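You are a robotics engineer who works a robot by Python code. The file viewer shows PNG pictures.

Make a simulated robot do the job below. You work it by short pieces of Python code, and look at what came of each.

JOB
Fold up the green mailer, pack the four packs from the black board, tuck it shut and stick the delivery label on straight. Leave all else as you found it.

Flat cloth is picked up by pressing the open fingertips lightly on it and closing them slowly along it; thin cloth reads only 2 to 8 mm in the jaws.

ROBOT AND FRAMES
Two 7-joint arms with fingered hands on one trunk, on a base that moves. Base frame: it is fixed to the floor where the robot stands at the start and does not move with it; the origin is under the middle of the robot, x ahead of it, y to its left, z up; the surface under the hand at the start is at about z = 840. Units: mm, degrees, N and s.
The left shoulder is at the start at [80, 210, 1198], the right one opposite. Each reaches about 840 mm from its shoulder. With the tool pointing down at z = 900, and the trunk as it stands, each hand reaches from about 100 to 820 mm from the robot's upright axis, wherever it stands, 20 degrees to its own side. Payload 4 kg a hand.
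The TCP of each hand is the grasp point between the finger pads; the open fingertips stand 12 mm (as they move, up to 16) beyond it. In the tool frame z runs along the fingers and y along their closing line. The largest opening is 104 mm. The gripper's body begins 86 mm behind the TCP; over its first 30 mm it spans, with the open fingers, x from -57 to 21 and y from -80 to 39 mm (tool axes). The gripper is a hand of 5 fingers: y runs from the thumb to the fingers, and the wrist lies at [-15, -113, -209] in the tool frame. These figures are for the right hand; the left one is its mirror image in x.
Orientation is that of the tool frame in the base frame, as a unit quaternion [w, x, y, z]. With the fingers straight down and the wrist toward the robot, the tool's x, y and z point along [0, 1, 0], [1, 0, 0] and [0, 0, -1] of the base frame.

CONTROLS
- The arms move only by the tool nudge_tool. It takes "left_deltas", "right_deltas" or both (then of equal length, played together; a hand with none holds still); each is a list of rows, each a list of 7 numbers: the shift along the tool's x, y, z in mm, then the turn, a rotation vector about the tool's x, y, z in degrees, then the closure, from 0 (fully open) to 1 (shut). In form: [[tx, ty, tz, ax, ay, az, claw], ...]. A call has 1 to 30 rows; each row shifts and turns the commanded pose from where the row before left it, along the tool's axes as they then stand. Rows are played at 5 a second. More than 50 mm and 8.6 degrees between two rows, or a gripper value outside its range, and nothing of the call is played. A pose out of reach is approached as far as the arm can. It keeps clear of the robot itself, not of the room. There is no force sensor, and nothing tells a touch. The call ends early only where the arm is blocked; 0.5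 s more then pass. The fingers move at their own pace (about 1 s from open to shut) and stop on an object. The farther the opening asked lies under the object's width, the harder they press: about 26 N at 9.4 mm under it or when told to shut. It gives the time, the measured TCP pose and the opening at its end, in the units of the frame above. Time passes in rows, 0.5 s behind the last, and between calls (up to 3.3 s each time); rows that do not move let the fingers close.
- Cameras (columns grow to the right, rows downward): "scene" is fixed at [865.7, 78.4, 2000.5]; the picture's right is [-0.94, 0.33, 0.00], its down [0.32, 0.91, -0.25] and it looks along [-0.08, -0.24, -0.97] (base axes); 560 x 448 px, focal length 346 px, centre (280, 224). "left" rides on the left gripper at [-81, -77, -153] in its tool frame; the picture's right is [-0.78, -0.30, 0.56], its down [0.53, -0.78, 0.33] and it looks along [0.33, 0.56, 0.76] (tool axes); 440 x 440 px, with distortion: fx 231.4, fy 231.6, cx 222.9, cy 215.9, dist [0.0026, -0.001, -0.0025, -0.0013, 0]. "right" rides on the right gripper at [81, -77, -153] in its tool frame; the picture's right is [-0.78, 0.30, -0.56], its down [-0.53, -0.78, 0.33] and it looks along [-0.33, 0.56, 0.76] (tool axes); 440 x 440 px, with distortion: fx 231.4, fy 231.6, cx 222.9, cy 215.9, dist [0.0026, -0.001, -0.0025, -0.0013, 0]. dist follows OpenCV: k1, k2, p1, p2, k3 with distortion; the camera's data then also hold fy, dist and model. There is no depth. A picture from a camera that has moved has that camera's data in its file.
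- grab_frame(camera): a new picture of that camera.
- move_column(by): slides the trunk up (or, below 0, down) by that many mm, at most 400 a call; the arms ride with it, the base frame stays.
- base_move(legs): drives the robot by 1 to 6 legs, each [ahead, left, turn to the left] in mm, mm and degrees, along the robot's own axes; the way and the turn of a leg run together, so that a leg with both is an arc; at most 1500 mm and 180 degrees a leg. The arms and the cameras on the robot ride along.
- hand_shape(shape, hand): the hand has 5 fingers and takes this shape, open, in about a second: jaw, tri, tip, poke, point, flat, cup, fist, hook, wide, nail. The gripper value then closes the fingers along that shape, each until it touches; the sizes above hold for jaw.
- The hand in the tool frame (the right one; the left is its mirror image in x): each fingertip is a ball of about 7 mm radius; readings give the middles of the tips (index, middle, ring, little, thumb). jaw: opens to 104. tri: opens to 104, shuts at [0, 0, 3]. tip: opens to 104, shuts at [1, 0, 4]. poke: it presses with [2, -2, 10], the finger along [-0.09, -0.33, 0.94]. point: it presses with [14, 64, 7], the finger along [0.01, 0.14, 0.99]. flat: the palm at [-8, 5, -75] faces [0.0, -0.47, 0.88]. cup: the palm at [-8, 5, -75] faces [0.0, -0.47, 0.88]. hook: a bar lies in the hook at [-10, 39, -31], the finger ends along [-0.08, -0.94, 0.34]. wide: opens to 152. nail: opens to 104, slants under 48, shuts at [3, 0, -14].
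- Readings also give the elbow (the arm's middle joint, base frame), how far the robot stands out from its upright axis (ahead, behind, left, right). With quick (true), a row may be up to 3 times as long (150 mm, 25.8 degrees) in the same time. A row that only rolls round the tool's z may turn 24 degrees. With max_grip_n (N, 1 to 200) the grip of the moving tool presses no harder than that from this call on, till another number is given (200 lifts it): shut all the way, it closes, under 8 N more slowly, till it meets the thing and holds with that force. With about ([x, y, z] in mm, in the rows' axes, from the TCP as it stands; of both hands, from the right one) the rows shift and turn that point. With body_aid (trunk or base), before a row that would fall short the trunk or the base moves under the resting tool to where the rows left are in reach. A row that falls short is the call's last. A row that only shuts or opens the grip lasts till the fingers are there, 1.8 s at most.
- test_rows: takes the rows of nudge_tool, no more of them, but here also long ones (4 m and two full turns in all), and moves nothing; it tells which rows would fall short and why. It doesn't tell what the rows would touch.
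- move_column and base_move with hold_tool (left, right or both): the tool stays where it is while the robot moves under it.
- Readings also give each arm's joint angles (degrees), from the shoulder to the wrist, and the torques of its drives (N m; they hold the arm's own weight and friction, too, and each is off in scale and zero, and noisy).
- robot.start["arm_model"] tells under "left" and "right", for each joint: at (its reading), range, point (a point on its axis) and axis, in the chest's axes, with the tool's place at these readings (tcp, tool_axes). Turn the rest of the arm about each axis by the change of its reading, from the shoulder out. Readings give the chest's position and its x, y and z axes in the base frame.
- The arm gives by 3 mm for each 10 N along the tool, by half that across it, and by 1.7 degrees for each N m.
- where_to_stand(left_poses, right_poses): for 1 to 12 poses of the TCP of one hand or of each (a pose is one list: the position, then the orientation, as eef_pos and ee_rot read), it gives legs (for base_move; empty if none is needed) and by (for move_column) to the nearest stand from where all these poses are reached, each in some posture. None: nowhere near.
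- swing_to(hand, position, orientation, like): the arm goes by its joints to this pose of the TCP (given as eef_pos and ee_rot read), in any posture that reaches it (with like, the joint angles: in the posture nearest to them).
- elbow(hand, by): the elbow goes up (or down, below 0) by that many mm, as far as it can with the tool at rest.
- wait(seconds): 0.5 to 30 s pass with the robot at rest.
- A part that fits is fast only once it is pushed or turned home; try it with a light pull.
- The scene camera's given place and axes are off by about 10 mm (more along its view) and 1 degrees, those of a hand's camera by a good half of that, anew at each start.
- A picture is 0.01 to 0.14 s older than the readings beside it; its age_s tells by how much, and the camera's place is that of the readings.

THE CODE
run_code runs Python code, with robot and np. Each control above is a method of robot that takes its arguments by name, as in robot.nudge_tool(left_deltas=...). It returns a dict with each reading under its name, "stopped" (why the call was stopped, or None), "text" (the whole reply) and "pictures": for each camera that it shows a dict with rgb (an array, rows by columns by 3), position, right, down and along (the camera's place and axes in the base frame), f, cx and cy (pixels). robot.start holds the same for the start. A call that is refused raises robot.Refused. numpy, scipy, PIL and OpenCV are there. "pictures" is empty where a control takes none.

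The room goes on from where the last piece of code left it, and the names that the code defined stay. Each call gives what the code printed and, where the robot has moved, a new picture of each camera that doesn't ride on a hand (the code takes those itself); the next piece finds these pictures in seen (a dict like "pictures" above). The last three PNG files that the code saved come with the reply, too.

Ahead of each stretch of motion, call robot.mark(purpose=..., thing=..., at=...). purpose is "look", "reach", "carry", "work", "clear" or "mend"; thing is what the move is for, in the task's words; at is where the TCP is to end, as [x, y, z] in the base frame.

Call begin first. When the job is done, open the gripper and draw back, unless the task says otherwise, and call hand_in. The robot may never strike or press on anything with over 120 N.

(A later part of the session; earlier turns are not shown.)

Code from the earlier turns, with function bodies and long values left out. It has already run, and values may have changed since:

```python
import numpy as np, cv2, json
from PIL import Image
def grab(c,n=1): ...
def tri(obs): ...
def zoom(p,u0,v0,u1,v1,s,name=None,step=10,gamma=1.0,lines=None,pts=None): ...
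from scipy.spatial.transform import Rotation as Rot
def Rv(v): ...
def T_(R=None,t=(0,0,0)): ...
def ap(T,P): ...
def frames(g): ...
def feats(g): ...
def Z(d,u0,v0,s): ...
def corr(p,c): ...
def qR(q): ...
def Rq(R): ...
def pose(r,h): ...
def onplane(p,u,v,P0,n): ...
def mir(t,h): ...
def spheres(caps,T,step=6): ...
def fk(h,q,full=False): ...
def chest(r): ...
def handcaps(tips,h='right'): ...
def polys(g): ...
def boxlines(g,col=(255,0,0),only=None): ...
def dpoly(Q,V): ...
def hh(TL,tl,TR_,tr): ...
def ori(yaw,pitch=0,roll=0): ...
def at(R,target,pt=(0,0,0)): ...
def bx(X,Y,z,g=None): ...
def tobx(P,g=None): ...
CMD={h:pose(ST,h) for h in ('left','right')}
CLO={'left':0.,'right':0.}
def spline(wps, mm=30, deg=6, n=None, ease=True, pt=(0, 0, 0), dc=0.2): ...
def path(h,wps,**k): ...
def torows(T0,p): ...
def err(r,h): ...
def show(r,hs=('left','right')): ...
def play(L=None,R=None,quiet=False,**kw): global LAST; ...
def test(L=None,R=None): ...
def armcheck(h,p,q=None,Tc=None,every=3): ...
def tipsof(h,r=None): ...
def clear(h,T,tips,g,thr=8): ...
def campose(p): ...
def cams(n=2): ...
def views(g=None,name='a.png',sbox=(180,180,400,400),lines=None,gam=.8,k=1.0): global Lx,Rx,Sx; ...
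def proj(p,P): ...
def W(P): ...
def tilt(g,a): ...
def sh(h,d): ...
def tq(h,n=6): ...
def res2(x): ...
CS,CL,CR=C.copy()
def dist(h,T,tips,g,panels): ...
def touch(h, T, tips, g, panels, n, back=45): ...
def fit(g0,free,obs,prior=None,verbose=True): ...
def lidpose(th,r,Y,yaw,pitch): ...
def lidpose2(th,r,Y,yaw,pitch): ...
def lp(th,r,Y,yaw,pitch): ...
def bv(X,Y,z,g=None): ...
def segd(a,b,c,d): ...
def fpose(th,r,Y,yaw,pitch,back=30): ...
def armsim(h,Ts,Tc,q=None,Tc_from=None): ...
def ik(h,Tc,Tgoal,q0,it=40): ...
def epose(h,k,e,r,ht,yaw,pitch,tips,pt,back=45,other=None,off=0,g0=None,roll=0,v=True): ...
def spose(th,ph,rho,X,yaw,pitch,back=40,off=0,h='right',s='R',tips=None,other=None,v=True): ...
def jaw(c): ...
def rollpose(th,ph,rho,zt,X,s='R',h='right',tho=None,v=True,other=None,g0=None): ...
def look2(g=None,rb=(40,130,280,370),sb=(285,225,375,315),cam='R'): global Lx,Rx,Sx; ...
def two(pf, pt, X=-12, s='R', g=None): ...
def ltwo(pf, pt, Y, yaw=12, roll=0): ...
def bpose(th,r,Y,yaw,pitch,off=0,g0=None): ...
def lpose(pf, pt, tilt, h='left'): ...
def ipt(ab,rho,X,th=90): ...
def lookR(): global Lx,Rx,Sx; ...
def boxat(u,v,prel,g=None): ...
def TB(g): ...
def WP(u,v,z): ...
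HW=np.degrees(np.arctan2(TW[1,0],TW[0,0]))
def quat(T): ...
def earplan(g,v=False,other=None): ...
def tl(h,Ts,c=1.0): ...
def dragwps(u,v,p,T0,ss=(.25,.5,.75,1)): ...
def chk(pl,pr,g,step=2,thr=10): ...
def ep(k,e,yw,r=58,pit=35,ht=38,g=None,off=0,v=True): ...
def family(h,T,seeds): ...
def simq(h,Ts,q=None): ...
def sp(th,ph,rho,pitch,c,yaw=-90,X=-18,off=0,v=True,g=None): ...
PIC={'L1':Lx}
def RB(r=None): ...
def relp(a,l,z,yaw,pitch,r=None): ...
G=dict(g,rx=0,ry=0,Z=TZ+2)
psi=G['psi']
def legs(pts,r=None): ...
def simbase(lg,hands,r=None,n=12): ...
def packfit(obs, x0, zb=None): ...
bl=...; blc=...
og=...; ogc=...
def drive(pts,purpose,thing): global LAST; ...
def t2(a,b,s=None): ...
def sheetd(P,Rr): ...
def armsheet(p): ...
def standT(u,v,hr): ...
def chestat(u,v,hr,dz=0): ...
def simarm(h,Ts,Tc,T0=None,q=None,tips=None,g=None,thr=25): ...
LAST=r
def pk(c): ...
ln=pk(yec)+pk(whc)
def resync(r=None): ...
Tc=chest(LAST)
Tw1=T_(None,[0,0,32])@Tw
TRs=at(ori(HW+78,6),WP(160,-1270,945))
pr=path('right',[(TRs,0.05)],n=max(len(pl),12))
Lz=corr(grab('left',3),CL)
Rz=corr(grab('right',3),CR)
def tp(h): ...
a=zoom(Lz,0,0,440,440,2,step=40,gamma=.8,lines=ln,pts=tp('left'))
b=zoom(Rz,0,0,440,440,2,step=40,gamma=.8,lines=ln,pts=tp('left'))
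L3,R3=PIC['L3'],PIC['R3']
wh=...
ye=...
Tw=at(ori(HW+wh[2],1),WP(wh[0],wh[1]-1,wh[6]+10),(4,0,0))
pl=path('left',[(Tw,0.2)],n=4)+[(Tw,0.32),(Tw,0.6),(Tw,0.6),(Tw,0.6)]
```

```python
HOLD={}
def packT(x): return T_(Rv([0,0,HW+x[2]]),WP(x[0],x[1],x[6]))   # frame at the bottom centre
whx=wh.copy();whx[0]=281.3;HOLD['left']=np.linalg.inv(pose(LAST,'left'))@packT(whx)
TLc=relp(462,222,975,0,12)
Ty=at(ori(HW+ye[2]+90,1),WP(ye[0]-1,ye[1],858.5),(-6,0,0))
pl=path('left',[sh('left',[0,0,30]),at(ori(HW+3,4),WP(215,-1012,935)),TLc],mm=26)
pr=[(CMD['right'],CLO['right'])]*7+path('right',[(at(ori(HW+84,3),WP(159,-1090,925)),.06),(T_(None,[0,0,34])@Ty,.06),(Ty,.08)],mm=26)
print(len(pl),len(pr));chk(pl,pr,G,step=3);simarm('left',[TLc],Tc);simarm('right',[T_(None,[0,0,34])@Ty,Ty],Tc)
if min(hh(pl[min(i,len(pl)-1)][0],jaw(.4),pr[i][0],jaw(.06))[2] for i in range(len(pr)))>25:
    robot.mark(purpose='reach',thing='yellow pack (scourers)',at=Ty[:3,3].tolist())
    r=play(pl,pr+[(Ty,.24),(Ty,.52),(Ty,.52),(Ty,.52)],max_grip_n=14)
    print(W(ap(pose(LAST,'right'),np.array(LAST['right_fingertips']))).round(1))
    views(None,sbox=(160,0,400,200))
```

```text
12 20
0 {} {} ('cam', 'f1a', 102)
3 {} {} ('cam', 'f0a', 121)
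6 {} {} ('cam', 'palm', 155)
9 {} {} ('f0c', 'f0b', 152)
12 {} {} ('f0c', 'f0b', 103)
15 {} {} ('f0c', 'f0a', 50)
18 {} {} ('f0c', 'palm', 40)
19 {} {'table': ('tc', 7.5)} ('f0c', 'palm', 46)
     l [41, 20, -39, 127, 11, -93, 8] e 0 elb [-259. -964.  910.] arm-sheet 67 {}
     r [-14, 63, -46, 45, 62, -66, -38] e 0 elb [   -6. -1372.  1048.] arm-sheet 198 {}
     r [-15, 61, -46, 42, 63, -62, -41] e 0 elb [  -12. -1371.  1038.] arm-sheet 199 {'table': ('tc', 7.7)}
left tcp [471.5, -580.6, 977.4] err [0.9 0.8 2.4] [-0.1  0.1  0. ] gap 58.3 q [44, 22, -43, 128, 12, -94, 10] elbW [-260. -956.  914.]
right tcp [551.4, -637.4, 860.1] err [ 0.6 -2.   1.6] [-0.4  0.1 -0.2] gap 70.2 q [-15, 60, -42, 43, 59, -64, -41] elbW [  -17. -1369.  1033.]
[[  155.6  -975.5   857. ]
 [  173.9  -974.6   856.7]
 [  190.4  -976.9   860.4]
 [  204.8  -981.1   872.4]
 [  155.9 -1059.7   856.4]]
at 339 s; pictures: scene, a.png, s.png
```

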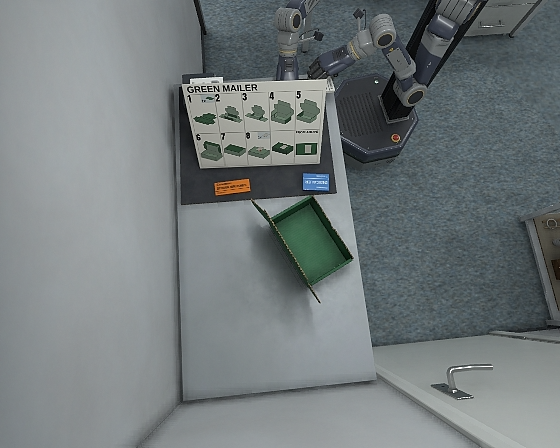

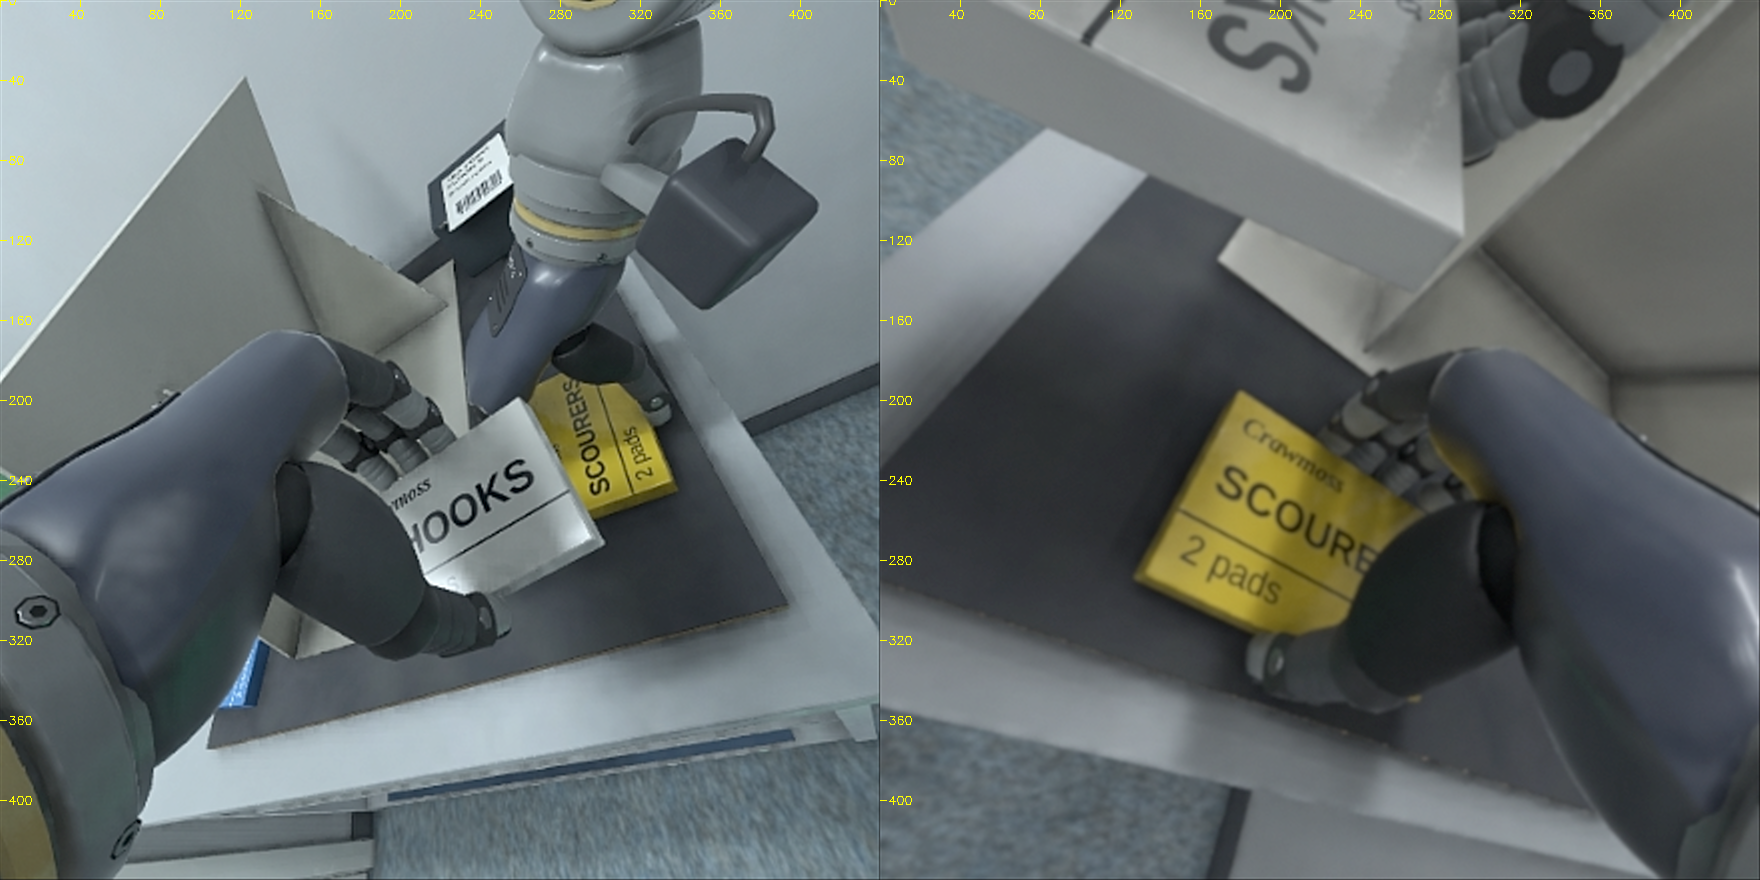

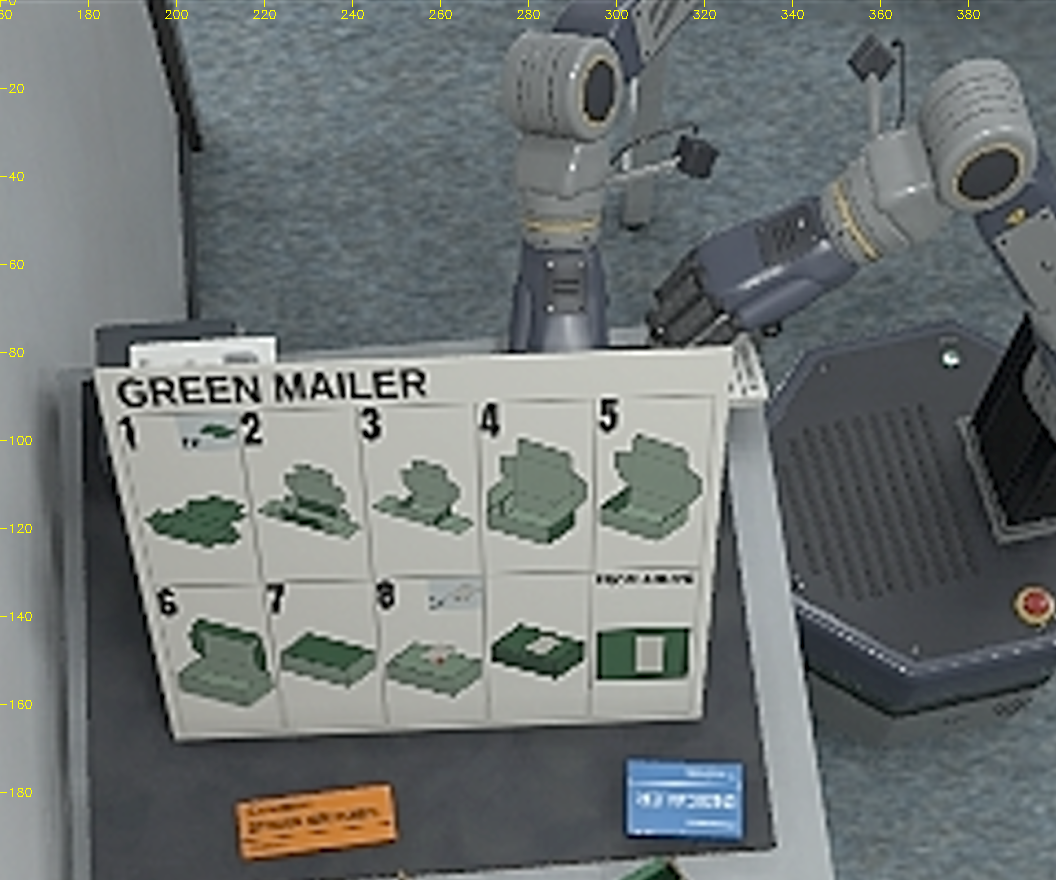

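```python
yex=ye.copy();yex[1]-=3;yex[6]=848.5;HOLD['right']=np.linalg.inv(pose(LAST,'right'))@packT(yex)
print(HOLD['right'].round(2),HOLD['left'].round(2))
TRc=relp(470,-185,975,4,10)
stB=(-345,-535,27)
for stB in [(-345,-535,27),(-335,-520,30)]:
    Tc2=chestat(*stB);D=standT(*stB)@np.linalg.inv(RB());print(stB)
    qR=[30,25,-39,126,5,-95,16]
    Tp=at(ori(psi,0),bx(0,0,13));Tpu=T_(None,[0,0,90])@Tp
    To=at(ori(HW+og[2]+90,0,0)@Rv([0,-5,0]),WP(og[0]-8,og[1],858),(-4,0,0))
    print(W(ap(To,[-15,-113,-209])).round(),W(ap(To,jaw(.5))).round())
    simarm('right',[Tpu,Tp,Tpu,at(ori(HW+60,8),WP(230,-640,960)),T_(None,[0,0,35])@To,To],Tc2,D@TRc,q=qR)
    Tb=at(ori(HW+bl[2],0),WP(bl[0],bl[1],858),(4,0,0))
    simarm('left',[Tpu,Tp,Tpu,T_(None,[0,0,90])@Tb,Tb],Tc2,D@CMD['left'])
    lg=legs([(-520,-1240,8),(-520,-660,10),stB]);print(np.round(lg),simbase(lg,{'left':(CMD['left'],jaw(.4)),'right':(TRc,jaw(.3))}))
```

```text
[[-1.000e+00  0.000e+00 -0.000e+00 -5.950e+00]
 [ 0.000e+00  1.000e+00  1.000e-02 -1.290e+00]
 [ 0.000e+00  1.000e-02 -1.000e+00  1.159e+01]
 [ 0.000e+00  0.000e+00  0.000e+00  1.000e+00]] [[-0.000e+00  1.000e+00 -0.000e+00  5.020e+00]
 [ 1.000e+00  0.000e+00  1.000e-02 -4.780e+00]
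 [ 1.000e-02 -0.000e+00 -1.000e+00  1.167e+01]
 [ 0.000e+00  0.000e+00  0.000e+00  1.000e+00]]
(-345, -535, 27)
[ 393. -777. 1067.] [[ 387. -631.  853.]
 [ 404. -630.  855.]
 [ 420. -629.  860.]
 [ 434. -626.  873.]
 [ 394. -696.  855.]]
     r [24, 32, -40, 111, 9, -100, 23] e 0 elb [ -32. -686.  935.] arm-sheet 85 {}
     r [28, 17, -43, 105, 1, -82, 18] e 0 elb [-103. -696.  906.] arm-sheet 95 {'base': ('f0c', 0.0), 'B': ('f1b', 24.0), 'table': ('f0c', 2.0)}
     r [24, 32, -40, 111, 9, -100, 23] e 0 elb [ -32. -686.  935.] arm-sheet 84 {}
     r [56, 35, -20, 98, 55, -102, -44] e 0 elb [ -43. -764.  942.] arm-sheet 18 {}
     r [40, 73, -24, 18, 60, -90, -100] e 0 elb [  94. -753. 1090.] arm-sheet -7 {}
     r [39, 72, -24, 11, 60, -85, -105] e 0 elb [  95. -746. 1089.] arm-sheet 36 {'table': ('f0c', 6.1), 'sheet': ('tc', 28.9)}
     l [-21, 59, -52, 72, 11, -97, 65] e 0 elb [-121. -265. 1034.] arm-sheet 325 {}
     l [-20, 51, -56, 67, 6, -86, 69] e 0 elb [-147. -265.  999.] arm-sheet 280 {'base': ('f0c', 0.0), 'B': ('f1b', 24.0), 'table': ('f0c', 2.0)}
     l [-21, 59, -52, 72, 11, -97, 65] e 0 elb [-121. -265. 1034.] arm-sheet 289 {}
     l [-43, 66, -55, 62, 21, -84, 54] e 0 elb [-105. -364. 1065.] arm-sheet 210 {}
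     l [-43, 58, -59, 56, 16, -73, 57] e 0 elb [-125. -359. 1030.] arm-sheet 167 {'F': ('palm', 22.5), 'R': ('f3a', 21.6), 'FR': ('f3a', 21.3), 'table': ('f0c', 7.0)}
[[-154.   41.    1.]
 [  91.  573.    2.]
 [ 206.   63.   17.]] ({'left sheet': 60, 'right sheet': 46, 'right F': 45, 'right R': 58, 'right Rg': 55, 'right Ri': 58, 'right lid': 59}, array([-345., -535.,    0.]), {'left': array([ -34., -127.,  975.]), 'right': array([ 158., -486.,  975.])})
(-335, -520, 30)
[ 393. -777. 1067.] [[ 387. -631.  853.]
 [ 404. -630.  855.]
 [ 420. -629.  860.]
 [ 434. -626.  873.]
 [ 394. -696.  855.]]
     r [29, 27, -38, 117, 7, -102, 19] e 0 elb [ -38. -667.  923.] arm-sheet 96 {}
     r [33, 11, -41, 111, -1, -83, 13] e 0 elb [-121. -672.  900.] arm-sheet 108 {'base': ('f0c', 0.0), 'B': ('f1b', 24.0), 'table': ('f0c', 2.0)}
     r [29, 27, -39, 117, 7, -102, 20] e 0 elb [ -38. -668.  923.] arm-sheet 95 {}
     r [61, 33, -16, 100, 56, -107, -47] e 0 elb [ -36. -740.  937.] arm-sheet 26 {}
     r [47, 68, -22, 27, 58, -94, -98] e 0 elb [  96. -744. 1068.] arm-sheet 2 {}
     r [47, 67, -22, 22, 57, -90, -103] e 0 elb [  95. -740. 1062.] arm-sheet 36 {'table': ('f0c', 6.1), 'sheet': ('tc', 28.9)}
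     l [-26, 61, -53, 70, 11, -97, 66] e 0 elb [-118. -260. 1039.] arm-sheet 325 {}
     l [-26, 52, -56, 65, 7, -86, 70] e 0 elb [-143. -259. 1005.] arm-sheet 280 {'base': ('f0c', 0.0), 'B': ('f1b', 24.0), 'table': ('f0c', 2.0)}
     l [-26, 61, -53, 70, 11, -97, 66] e 0 elb [-118. -260. 1039.] arm-sheet 289 {}
     l [-48, 68, -55, 58, 21, -83, 55] e 0 elb [-106. -362. 1072.] arm-sheet 210 {}
     l [-49, 60, -59, 53, 17, -72, 58] e 0 elb [-125. -358. 1038.] arm-sheet 167 {'F': ('palm', 22.5), 'R': ('f3a', 21.6), 'FR': ('f3a', 21.3), 'table': ('f0c', 7.0)}
[[-154.   41.    1.]
 [  91.  573.    2.]
 [ 223.   69.   20.]] ({'left sheet': 60, 'right sheet': 47, 'right F': 45, 'right R': 58, 'right Rg': 55, 'right Ri': 58, 'right lid': 33, 'left wall': 33, 'right tuck': 60}, array([-335., -520.,    0.]), {'left': array([-46., -97., 975.]), 'right': array([ 164., -445.,  975.])})
at 339 s; pictures: none, as the robot has not moved
```

```python
To=at(ori(HW+og[2]+90,0,0)@Rv([0,-5,0]),WP(og[0]-10,og[1],858),(-4,0,0))
for stB in [(-335,-490,27),(-330,-470,22),(-335,-520,33)]:
    Tc2=chestat(*stB);D=standT(*stB)@np.linalg.inv(RB());print(stB,'shoulder',W(ap(Tc2,[80,-210,0])).round())
    for nm,wps in [('a',[Tpu,at(ori(HW+50,0),WP(190,-580,955)),at(ori(HW+75,0),WP(310,-650,930)),T_(None,[0,0,35])@To,To]),
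                   ('b',[Tpu,at(ori(HW+30,0),WP(190,-600,955)),at(ori(HW+45,0),WP(330,-665,930)),T_(None,[0,0,35])@To,To])]:
        print(nm);simarm('right',wps,Tc2,D@TRc,q=qR,tips=jaw(.35),thr=30)
```

```text
(-335, -490, 27) shoulder [-166. -634. 1197.]
a
     r [30, 26, -38, 118, 10, -102, 16] e 0 elb [ -51. -655.  921.] arm-sheet 112 {}
     r [53, 29, -22, 112, 42, -108, -29] e 0 elb [ -54. -700.  927.] arm-sheet 83 {'Rg': ('f0c', 27.1)}
     r [53, 52, -20, 65, 55, -104, -68] e 0 elb [  31. -741.  998.] arm-sheet 20 {}
     r [45, 71, -22, 20, 57, -93, -103] e 0 elb [  95. -728. 1084.] arm-sheet 22 {}
     r [44, 71, -22, 13, 58, -89, -107] e 0 elb [  96. -723. 1082.] arm-sheet 36 {'table': ('f0c', 6.1), 'sheet': ('tc', 31.4)}
b
     r [30, 26, -38, 118, 10, -102, 16] e 0 elb [ -51. -655.  921.] arm-sheet 112 {}
     r [53, 25, -22, 119, 30, -106, -16] e 0 elb [ -72. -692.  918.] arm-sheet 100 {}
     r [54, 46, -19, 76, 43, -94, -43] e 0 elb [   9. -733.  975.] arm-sheet 23 {}
     r [45, 71, -21, 20, 57, -93, -103] e 0 elb [  95. -727. 1084.] arm-sheet 19 {}
     r [44, 71, -21, 13, 57, -89, -108] e 0 elb [  96. -722. 1082.] arm-sheet 36 {'table': ('f0c', 6.1), 'sheet': ('tc', 31.4)}
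(-330, -470, 22) shoulder [-174. -628. 1197.]
a
     r [28, 27, -39, 117, 11, -101, 15] e 0 elb [ -55. -656.  924.] arm-sheet 116 {}
     r [50, 31, -24, 110, 44, -107, -29] e 0 elb [ -59. -703.  930.] arm-sheet 85 {'Rg': ('f0c', 27.1)}
     r [49, 54, -22, 62, 57, -103, -69] e 0 elb [  26. -742. 1006.] arm-sheet 23 {}
     r [39, 76, -23, 10, 60, -91, -107] e 0 elb [  96. -720. 1107.] arm-sheet 26 {}
     r [38, 75, -23, 5, 60, -87, -111] e 2 elb [  96. -714. 1102.] arm-sheet 37 {'table': ('f0c', 6.1), 'sheet': ('tc', 31.4)}
b
     r [28, 27, -39, 117, 11, -101, 15] e 0 elb [ -55. -656.  924.] arm-sheet 116 {}
     r [51, 27, -24, 117, 31, -105, -16] e 0 elb [ -76. -694.  921.] arm-sheet 102 {}
     r [50, 48, -21, 73, 45, -92, -43] e 0 elb [   5. -735.  982.] arm-sheet 25 {}
     r [39, 76, -22, 11, 59, -91, -107] e 0 elb [  96. -719. 1106.] arm-sheet 23 {}
     r [38, 75, -22, 5, 59, -87, -111] e 2 elb [  96. -714. 1102.] arm-sheet 37 {'table': ('f0c', 6.1), 'sheet': ('tc', 31.4)}
(-335, -520, 33) shoulder [-152. -646. 1197.]
a
     r [32, 25, -37, 119, 7, -103, 17] e 0 elb [ -42. -658.  918.] arm-sheet 103 {}
     r [56, 27, -20, 116, 40, -110, -28] e 0 elb [ -47. -700.  921.] arm-sheet 79 {'Rg': ('f0c', 27.1)}
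     r [58, 49, -18, 70, 53, -106, -66] e 0 elb [  38. -742.  986.] arm-sheet 13 {}
     r [52, 66, -19, 31, 55, -96, -98] e 0 elb [  96. -738. 1057.] arm-sheet 13 {}
     r [51, 64, -20, 26, 55, -92, -102] e 0 elb [  94. -735. 1051.] arm-sheet 36 {'table': ('f0c', 6.1), 'sheet': ('tc', 31.4)}
b
     r [32, 25, -37, 119, 7, -103, 17] e 0 elb [ -42. -658.  918.] arm-sheet 103 {}
     r [56, 23, -20, 122, 28, -108, -15] e 0 elb [ -65. -692.  914.] arm-sheet 96 {}
     r [58, 43, -16, 81, 41, -96, -42] e 0 elb [  16. -734.  965.] arm-sheet 18 {}
     r [51, 66, -19, 31, 55, -96, -98] e 0 elb [  96. -738. 1057.] arm-sheet 12 {}
     r [51, 64, -19, 26, 54, -92, -102] e 0 elb [  94. -734. 1051.] arm-sheet 36 {'table': ('f0c', 6.1), 'sheet': ('tc', 31.4)}
at 339 s; pictures: none, as the robot has not moved
```

```python
To=at(ori(HW+og[2]+90,0,0)@Rv([0,-4,0]),WP(og[0]-24,og[1],858),(-4,0,0))
for stB in [(-335,-485,27),(-335,-505,27)]:
    Tc2=chestat(*stB);D=standT(*stB)@np.linalg.inv(RB());print(stB,'shoulder',W(ap(Tc2,[80,-210,0])).round())
    wps=[Tpu,at(ori(HW+22,8),WP(200,-590,985)),at(ori(HW+25,8),WP(350,-665,985)),at(ori(HW+60,2),WP(378,-663,935)),T_(None,[0,0,30])@To,To]
    simarm('right',wps,Tc2,D@TRc,q=qR,tips=jaw(.35),thr=40)
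TLc2=relp(470,125,975,0,12);TRc=relp(470,-200,975,2,10)
stB=(-335,-490,27)
lg=legs([(-520,-1240,8),(-520,-640,10),stB]);print(np.round(lg),simbase(lg,{'left':(TLc2,jaw(.4)),'right':(TRc,jaw(.3))}),hh(TLc2,jaw(.4),TRc,jaw(.3)))
```

```text
(-335, -485, 27) shoulder [-166. -629. 1197.]
     r [31, 26, -38, 119, 10, -102, 15] e 0 elb [ -54. -652.  920.] arm-sheet 116 {'lid': ('f1b', 30.1)}
     r [53, 24, -22, 124, 26, -102, -8] e 0 elb [ -74. -684.  917.] arm-sheet 113 {}
     r [54, 45, -17, 86, 36, -88, -23] e 0 elb [   7. -726.  973.] arm-sheet 36 {}
     r [51, 59, -18, 52, 53, -92, -62] e 0 elb [  55. -737. 1026.] arm-sheet 25 {}
     r [47, 68, -21, 25, 56, -96, -101] e 0 elb [  86. -728. 1068.] arm-sheet 30 {'table': ('f0c', 36.3)}
     r [46, 67, -21, 21, 56, -92, -105] e 0 elb [  85. -724. 1064.] arm-sheet 35 {'table': ('f0c', 6.3), 'sheet': ('tc', 30.8)}
(-335, -505, 27) shoulder [-166. -649. 1197.]
     r [28, 28, -39, 116, 9, -101, 19] e 0 elb [ -43. -666.  924.] arm-sheet 101 {'lid': ('f1b', 30.1)}
     r [50, 25, -24, 125, 23, -101, -4] e 0 elb [ -71. -700.  917.] arm-sheet 103 {}
     r [52, 45, -18, 87, 35, -88, -20] e 0 elb [   8. -740.  971.] arm-sheet 26 {}
     r [50, 58, -19, 54, 52, -91, -60] e 0 elb [  55. -751. 1022.] arm-sheet 14 {}
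     r [45, 67, -22, 28, 57, -95, -98] e 0 elb [  84. -742. 1062.] arm-sheet 17 {'table': ('f0c', 36.3)}
     r [45, 66, -22, 24, 57, -92, -102] e 0 elb [  83. -738. 1057.] arm-sheet 35 {'table': ('f0c', 6.3), 'sheet': ('tc', 30.8)}
[[-154.   41.    1.]
 [  94.  593.    2.]
 [ 224.   84.   17.]] ({'left sheet': 108, 'right sheet': 48, 'right F': 45, 'right R': 58, 'right Rg': 55, 'right Ri': 58, 'right lid': 31, 'right tuck': 58, 'right WR': 59}, array([-335., -490.,    0.]), {'left': array([  27., -165.,  975.]), 'right': array([ 175., -455.,  975.])}) ('cam', 'cam', 115)
at 339 s; pictures: none, as the robot has not moved
```

```python
TRc=relp(458,-200,975,2,10)
pr=path('right',[sh('right',[0,0,28]),at(ori(HW+70,3),WP(150,-1120,935)),TRc],mm=28,deg=6)
pl=[(CMD['left'],CLO['left'])]*8+path('left',[TLc2],n=len(pr)-8)
m=min(hh(pl[i][0],jaw(.4),pr[i][0],jaw(.3))[2] for i in range(len(pr)));print(len(pr),m)
simarm('right',[TRc],Tc)
robot.mark(purpose='carry',thing='yellow and white packs',at=bx(0,0,15).tolist())
r=play(pl,pr)
r=drive([(-520,-1240,8),(-520,-630,10),(-340,-482,27)],'carry','yellow and white packs')
resync();Tc=chest(LAST)
views(G,sbox=(230,160,400,320))
```

```text
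17 27
     r [31, 20, -31, 127, 10, -97, 6] e 0 elb [ -178. -1499.   910.] arm-sheet 221 {}
Traceback (most recent call last):
  File "code9", line 109, in play
    if not quiet: show(r,ps)
                  ~~~~^^^^^^
  File "code9", line 96, in show
    e=err(r,h);print(h,'tcp',r[h+'_eef_pos'],'err',e[0],e[1],'gap',r[h+'_finger_gap'],'q',np.round(r[h+'_joint angles']).astype(int).tolist(),'elbW',ap(iTW,r[h+'_elbow']).round())
  File "code9", line 93, in err
    T=pose(r,h);return (T[:3,3]-CMD[h][:3,3]).round(1),np.degrees(Rot.from_matrix(T[:3,:3]@CMD[h][:3,:3].T).as_rotvec()).round(1)
  File "code7", line 6, in pose
    def pose(r,h): return T_(qR(r[h+'_ee_rot']),r[h+'_eef_pos'])
                             ~~^^^^^^^^^^^^^^^^
TypeError: 'list' object is not callable
at 343 s; pictures: scene
```

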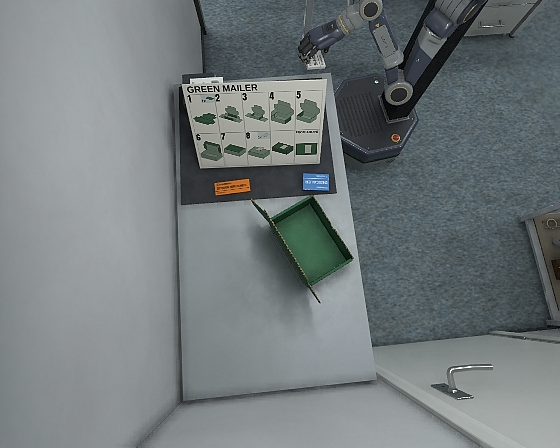

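```python
qRnat=qR
def qR(q): return Rot.from_quat([q[1],q[2],q[3],q[0]]).as_matrix()
show(LAST)
assert LAST['left_finger_gap']>50 and LAST['right_finger_gap']>60
r=drive([(-520,-1240,8),(-520,-630,10),(-340,-482,27)],'carry','yellow and white packs')
resync();Tc=chest(LAST)
views(G,sbox=(230,160,400,320))
```

```text
left tcp [466.8, -677.6, 975.9] err [-0.5  1.2  0.9] [-0.1  0.1  0. ] gap 58.5 q [26, 28, -51, 124, -1, -98, 29] elbW [-208. -952.  926.]
right tcp [417.6, -1000.9, 975.4] err [ 0.2 -0.7  0.4] [0.  0.2 0.1] gap 69.0 q [38, 21, -38, 128, 11, -96, 8] elbW [ -180. -1511.   912.]
stopped None base W [-339. -473.    0.] 26.9
left tcp [627.8, 231.5, 977.1] err [-3.3 -4.6  2.1] [-0.3  0.1 -0.1] gap 57.9 q [26, 28, -51, 124, -1, -98, 29] elbW [-301. -140.  928.]
right tcp [689.8, -90.2, 974.4] err [-1.6 -6.7 -0.6] [-0.2  0.1  0. ] gap 68.9 q [38, 21, -38, 128, 11, -96, 8] elbW [ -82. -655.  912.]
at 350 s; pictures: scene, a.png, s.png
```

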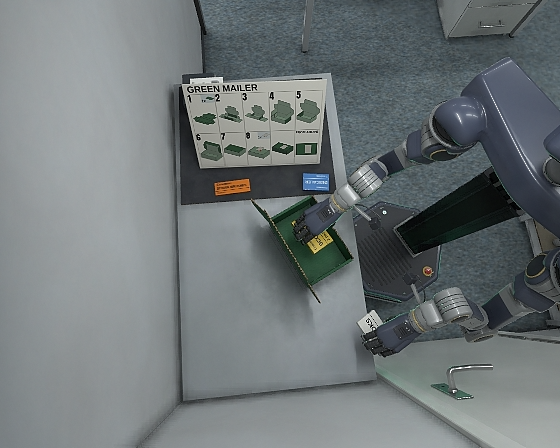

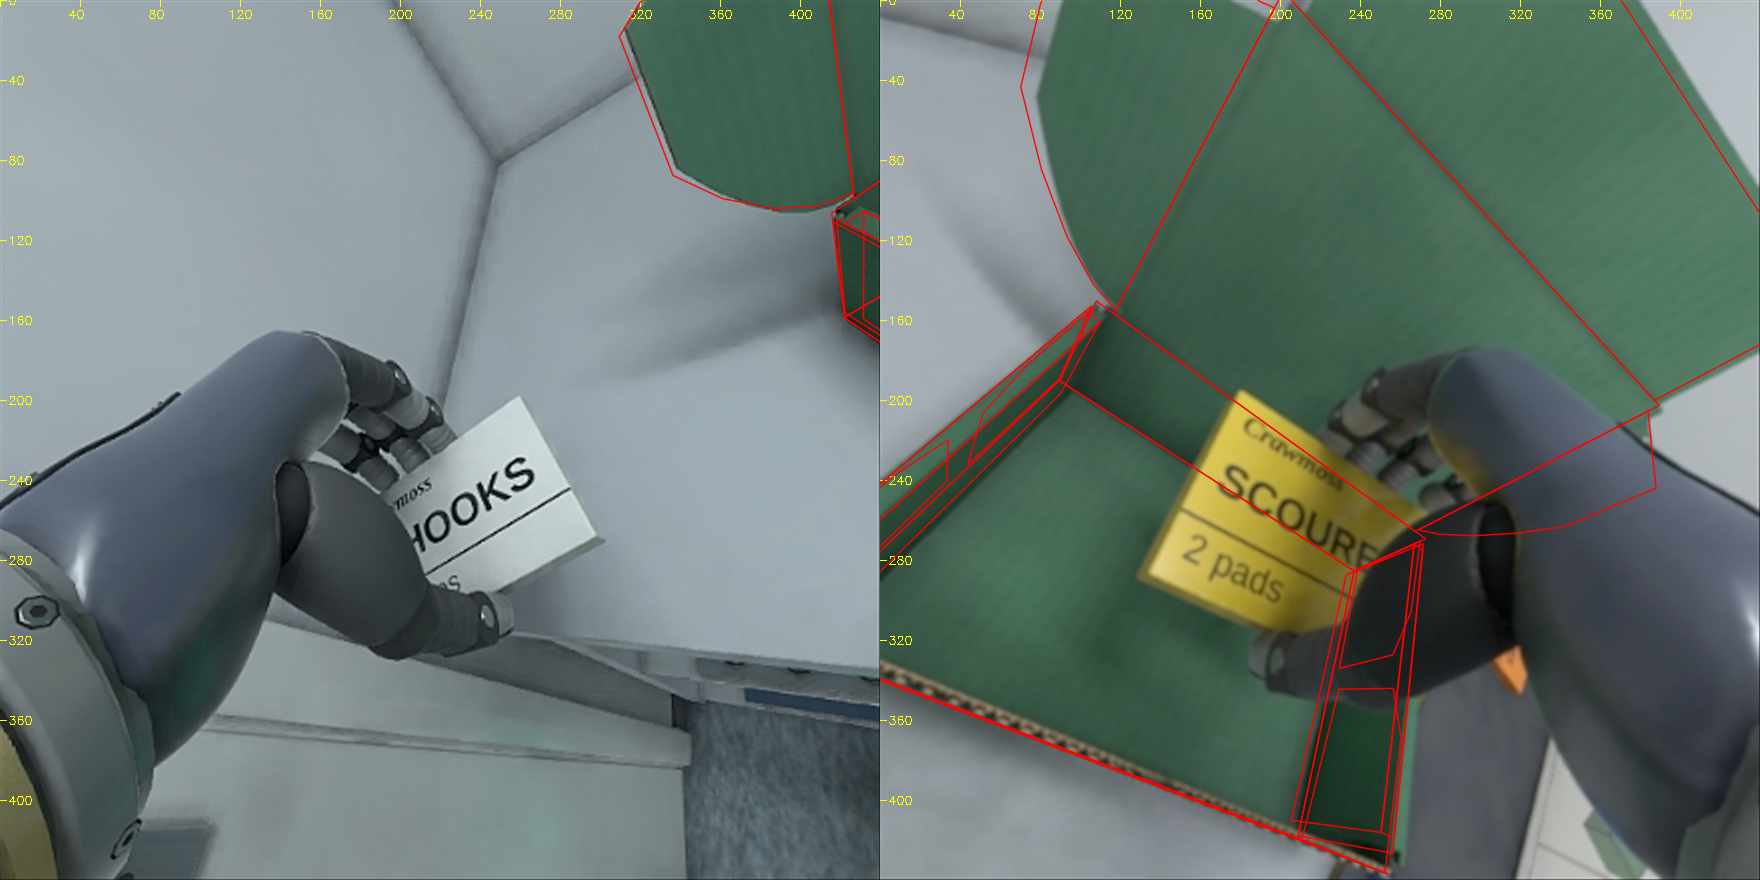

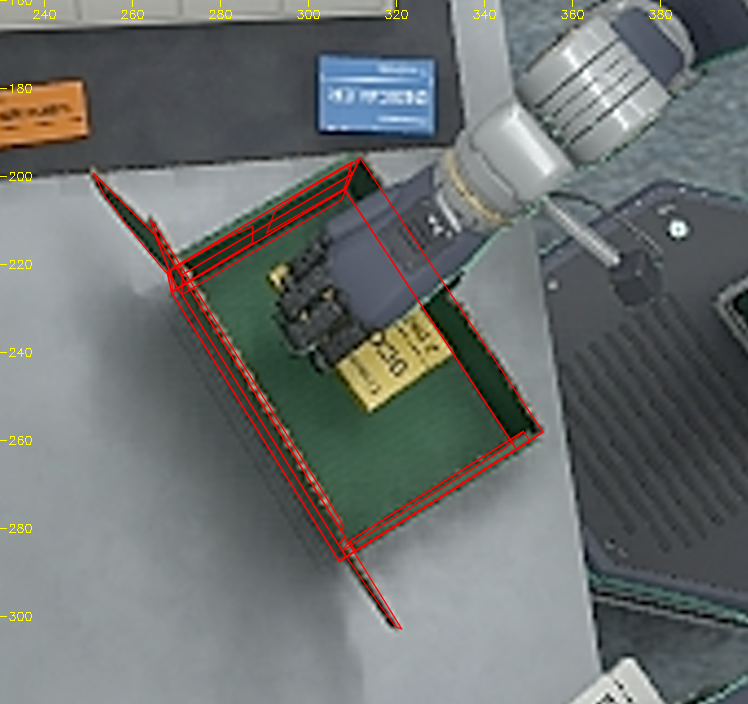

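```python
def boxT(X,Y,z,ang=0): return T_(Rv([0,0,psi+ang]),bx(X,Y,z))
Tp=boxT(2,0,2.2,-90)@np.linalg.inv(HOLD['right'])
print(tobx(Tp[:3,3]).round(1),Tp[:3,:3].round(2),clear('right',Tp,jaw(.1),G,25))
Tp=T_(None,[0,0,-1])@Tp
pr=path('right',[T_(None,[0,0,75])@Tp,T_(None,[0,0,14])@Tp,Tp],mm=22)
robot.mark(purpose='carry',thing='yellow pack (scourers)',at=Tp[:3,3].tolist())
r=play(None,pr)
views(G,sbox=(230,160,400,320))
print(tobx(ap(pose(LAST,'right'),np.array(LAST['right_fingertips']))).round(1))
Tw=boxT(2,0,2.2+13,0)@np.linalg.inv(HOLD['left']);print(tobx(Tw[:3,3]).round(1),Tw[:3,:3].round(2))
Tb=at(ori(HW+bl[2],1),WP(bl[0],bl[1],857.5),(-5,0,0))
simarm('right',[T_(None,[0,0,95])@Tp,T_(None,[0,0,75])@Tb,Tb],Tc,tips=jaw(0))
print(hh(Tw,jaw(.3),Tb,jaw(0)),hh(Tw,jaw(.3),T_(None,[0,0,75])@Tb,jaw(0)),hh(T_(None,[0,0,70])@Tw,jaw(.3),T_(None,[0,0,75])@Tb,jaw(0)))
```

```text
[ 3.2  6.  13.8] [[-0.21  0.98  0.01]
 [ 0.98  0.21  0.  ]
 [-0.    0.01 -1.  ]] {'base': ('tc', 1.3), 'F': ('tc', 23.1), 'B': ('f1b', 14.9), 'table': ('tc', 3.3)}
right tcp [698.2, -75.4, 854.3] err [ 0.7 -0.   1.5] [-0.2 -0.1  0.4] gap 68.7 q [36, 9, -41, 112, 2, -82, 7] elbW [-141. -645.  899.]
[[ 44.2  12.2  10.9]
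 [ 45.2  -5.7  11. ]
 [ 45.1 -22.4  14.9]
 [ 40.9 -37.   26.8]
 [-40.1   7.   10.2]]
[ 6.7 -5.  26.9] [[-0.21  0.98  0.01]
 [ 0.98  0.21  0.  ]
 [-0.    0.01 -1.  ]]
     r [32, 27, -39, 118, 11, -102, 16] e 0 elb [ -51. -648.  923.] arm-sheet 116 {'lid': ('f2c', 14.4)}
     r [57, 4, -23, 137, 1, -102, 1] e 0 elb [-177. -632.  896.] arm-sheet 124 {}
     r [59, -13, -21, 130, -1, -80, -6] e 0 elb [-250. -585.  909.] arm-sheet 153 {'table': ('tc', 6.5), 'sheet': ('f3c', 36.1)}
('wr', 'cam', 29) ('wr', 'cam', 14) ('wr', 'cam', 26)
at 352 s; pictures: scene, a.png, s.png
```

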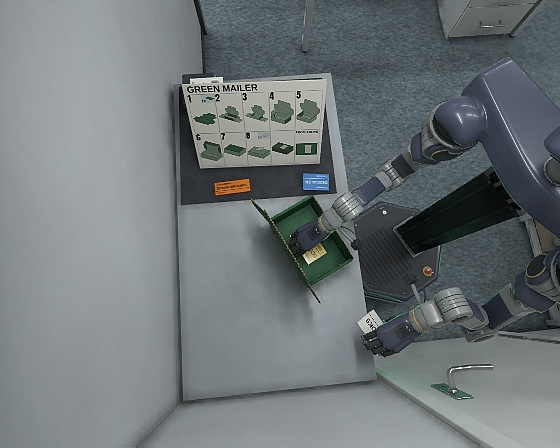

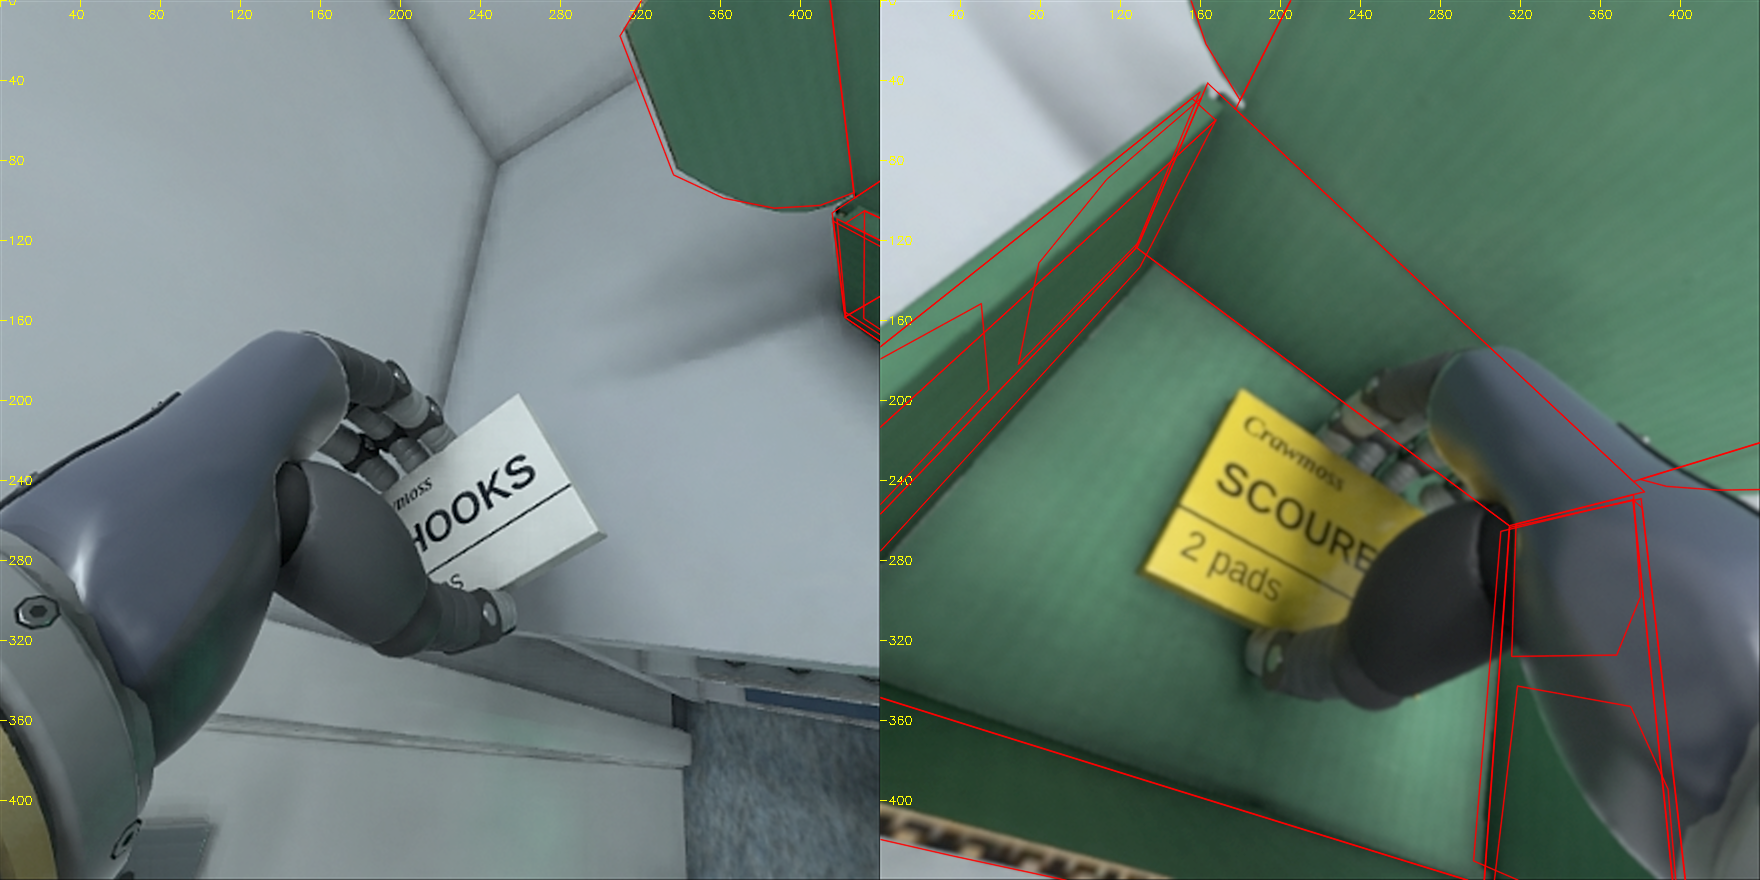

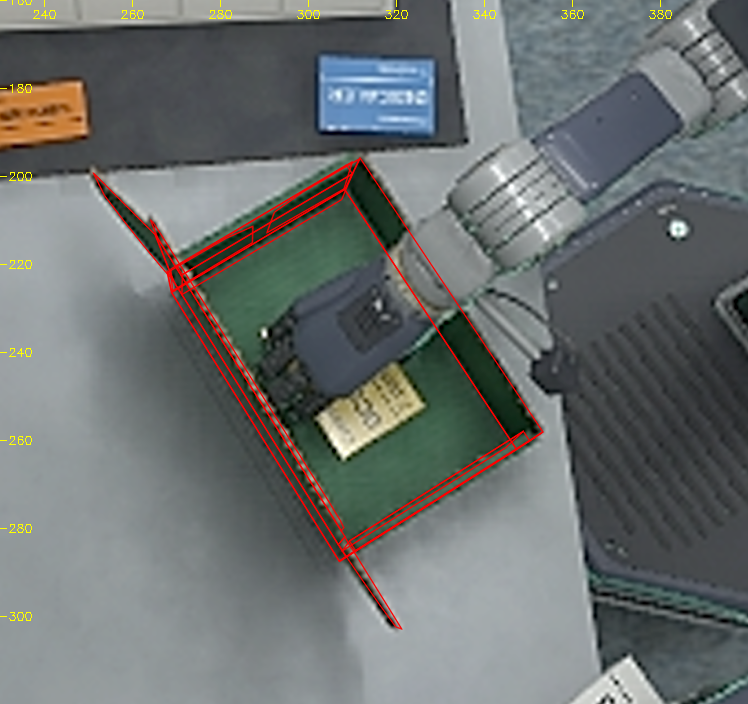

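```python
Tp0=CMD['right'].copy()
Tb1=T_(None,[0,0,30])@Tb
wr=[(Tp0,0.14),(T_(None,bv(-3,0,84))@Tp0,0.14),(at(ori(HW+8,3),WP(120,-590,938)),0.04),(T_(None,[0,0,62])@Tb,0.0),(Tb1,0.0)]
pr=path('right',wr,mm=24,deg=6,dc=.14)
chk(None,pr,G,thr=14);test(None,pr)
robot.mark(purpose='reach',thing='blue pack (descaler)',at=Tb[:3,3].tolist())
r=play(None,pr)
Rz=corr(grab('right',3),CR);Sx=corr(grab('scene',2),CS)
zoom(Rz,0,0,440,440,2.4,'a.png',step=40,gamma=.8,lines=pk(blc)+pk(ogc),pts=tp('right'))
zoom(Sx,230,160,400,320,5,'s.png',gamma=.8)
print(W(ap(pose(LAST,'right'),np.array(LAST['right_fingertips']))).round(1))
```

```text
0  {'base': ('f0c', 0.2), 'table': ('f0c', 2.2)} ('cam', 'cam', 137)
2  {'base': ('f0c', 0.3), 'table': ('f0c', 2.3)} ('cam', 'cam', 137)
4  {} ('cam', 'cam', 122)
6  {} ('cam', 'cam', 105)
8  {} ('cam', 'cam', 109)
10  {} ('cam', 'cam', 138)
12  {'Rg': ('f1c', 12.6)} ('cam', 'cam', 179)
14  {} ('cam', 'cam', 216)
16  {} ('cam', 'cam', 243)
18  {} ('cam', 'cam', 249)
TEST every row is in reach
right fingertips at the last pose, as now bent (base frame): [[639.0, -280.0, 885.0], [634.0, -296.0, 885.0], [627.0, -312.0, 888.0], [618.0, -323.0, 900.0], [559.0, -254.0, 884.0]]
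right tcp [600.1, -271.1, 886.9] err [ 0.5  0.3 -0.6] [0.4 0.1 0.1] gap 99.1 q [58, -8, -21, 134, 0, -88, -4] elbW [-229. -596.  903.]
[[ 176.1 -650.   884.6]
 [ 174.7 -666.   883.3]
 [ 172.3 -682.6  887.1]
 [ 165.2 -697.6  904.6]
 [  59.2 -640.   884.5]]
at 357 s; pictures: scene, a.png, s.png
```

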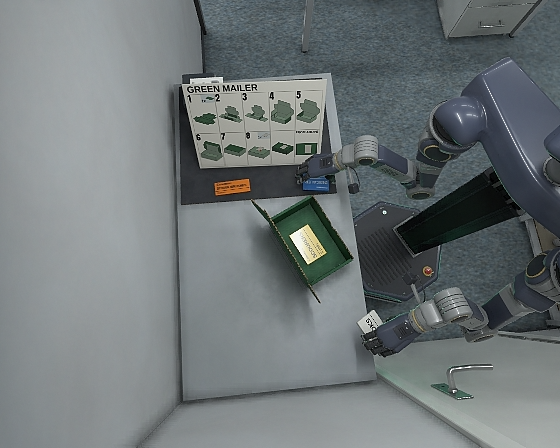

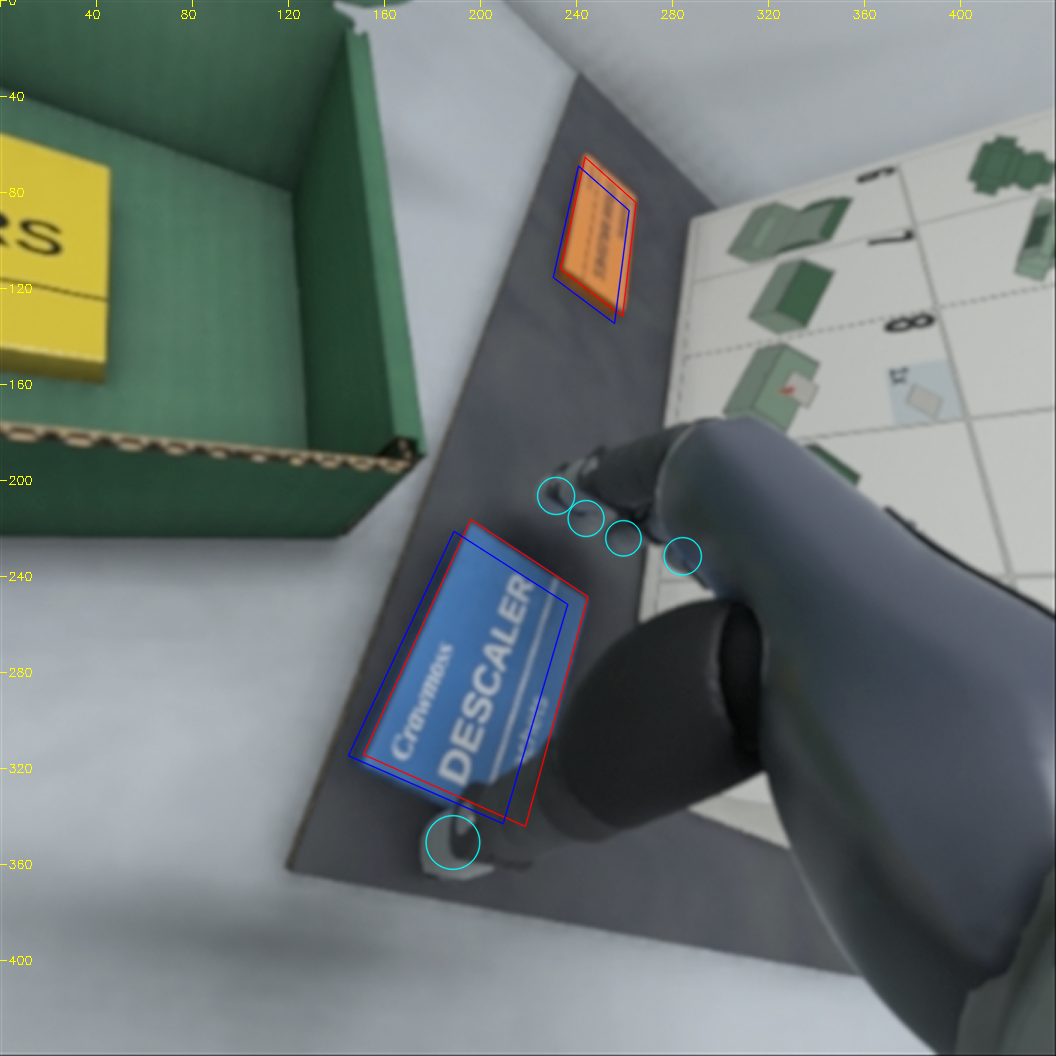

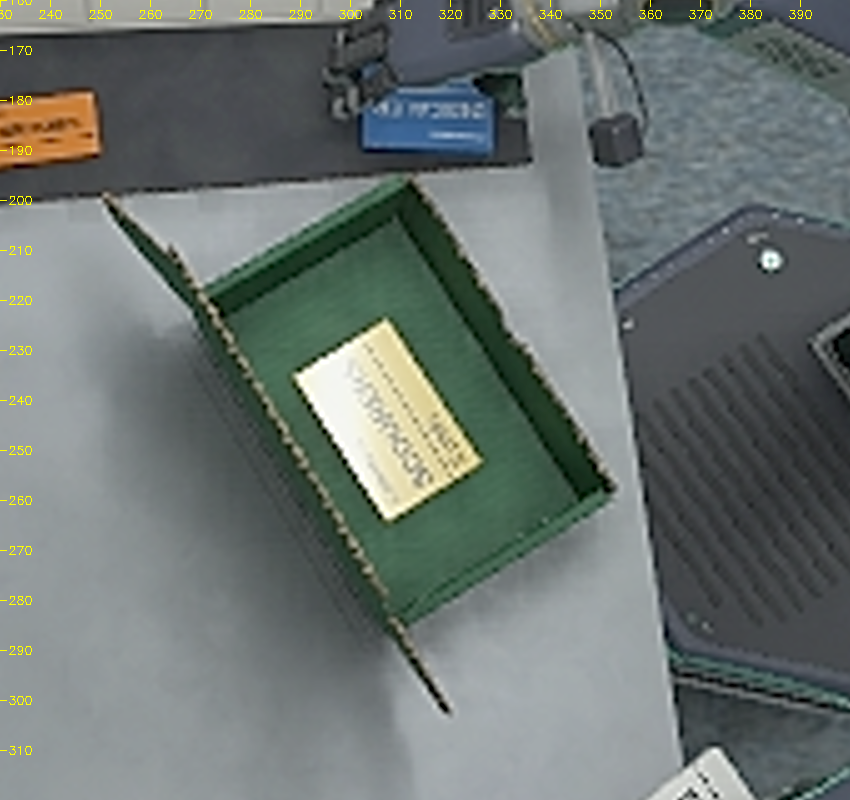

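```python
PIC['R6']=Rz
Tb=at(ori(HW+bl[2],1),WP(bl[0]-2,bl[1],858.5),(-5,0,0))
pr=path('right',[(Tb,0.0)],n=4)+[(Tb,.12),(Tb,.38),(Tb,.38),(Tb,.38)]
r=play(None,pr,max_grip_n=14)
t=ap(pose(LAST,'right'),np.array(LAST['right_fingertips']));print(W(t).round(1))
views(None,sbox=(230,160,400,320))
```

```text
right tcp [598.2, -270.4, 861.5] err [0.6 0.5 3. ] [ 0.2 -0.   0.1] gap 86.9 q [61, -14, -22, 131, -1, -80, -7] elbW [-255. -581.  911.]
[[ 167.2 -648.   857.7]
 [ 163.9 -664.6  858.9]
 [ 162.6 -681.5  861.9]
 [ 156.8 -695.6  877.1]
 [  67.1 -641.3  857.5]]
at 359 s; pictures: scene, a.png, s.png
```

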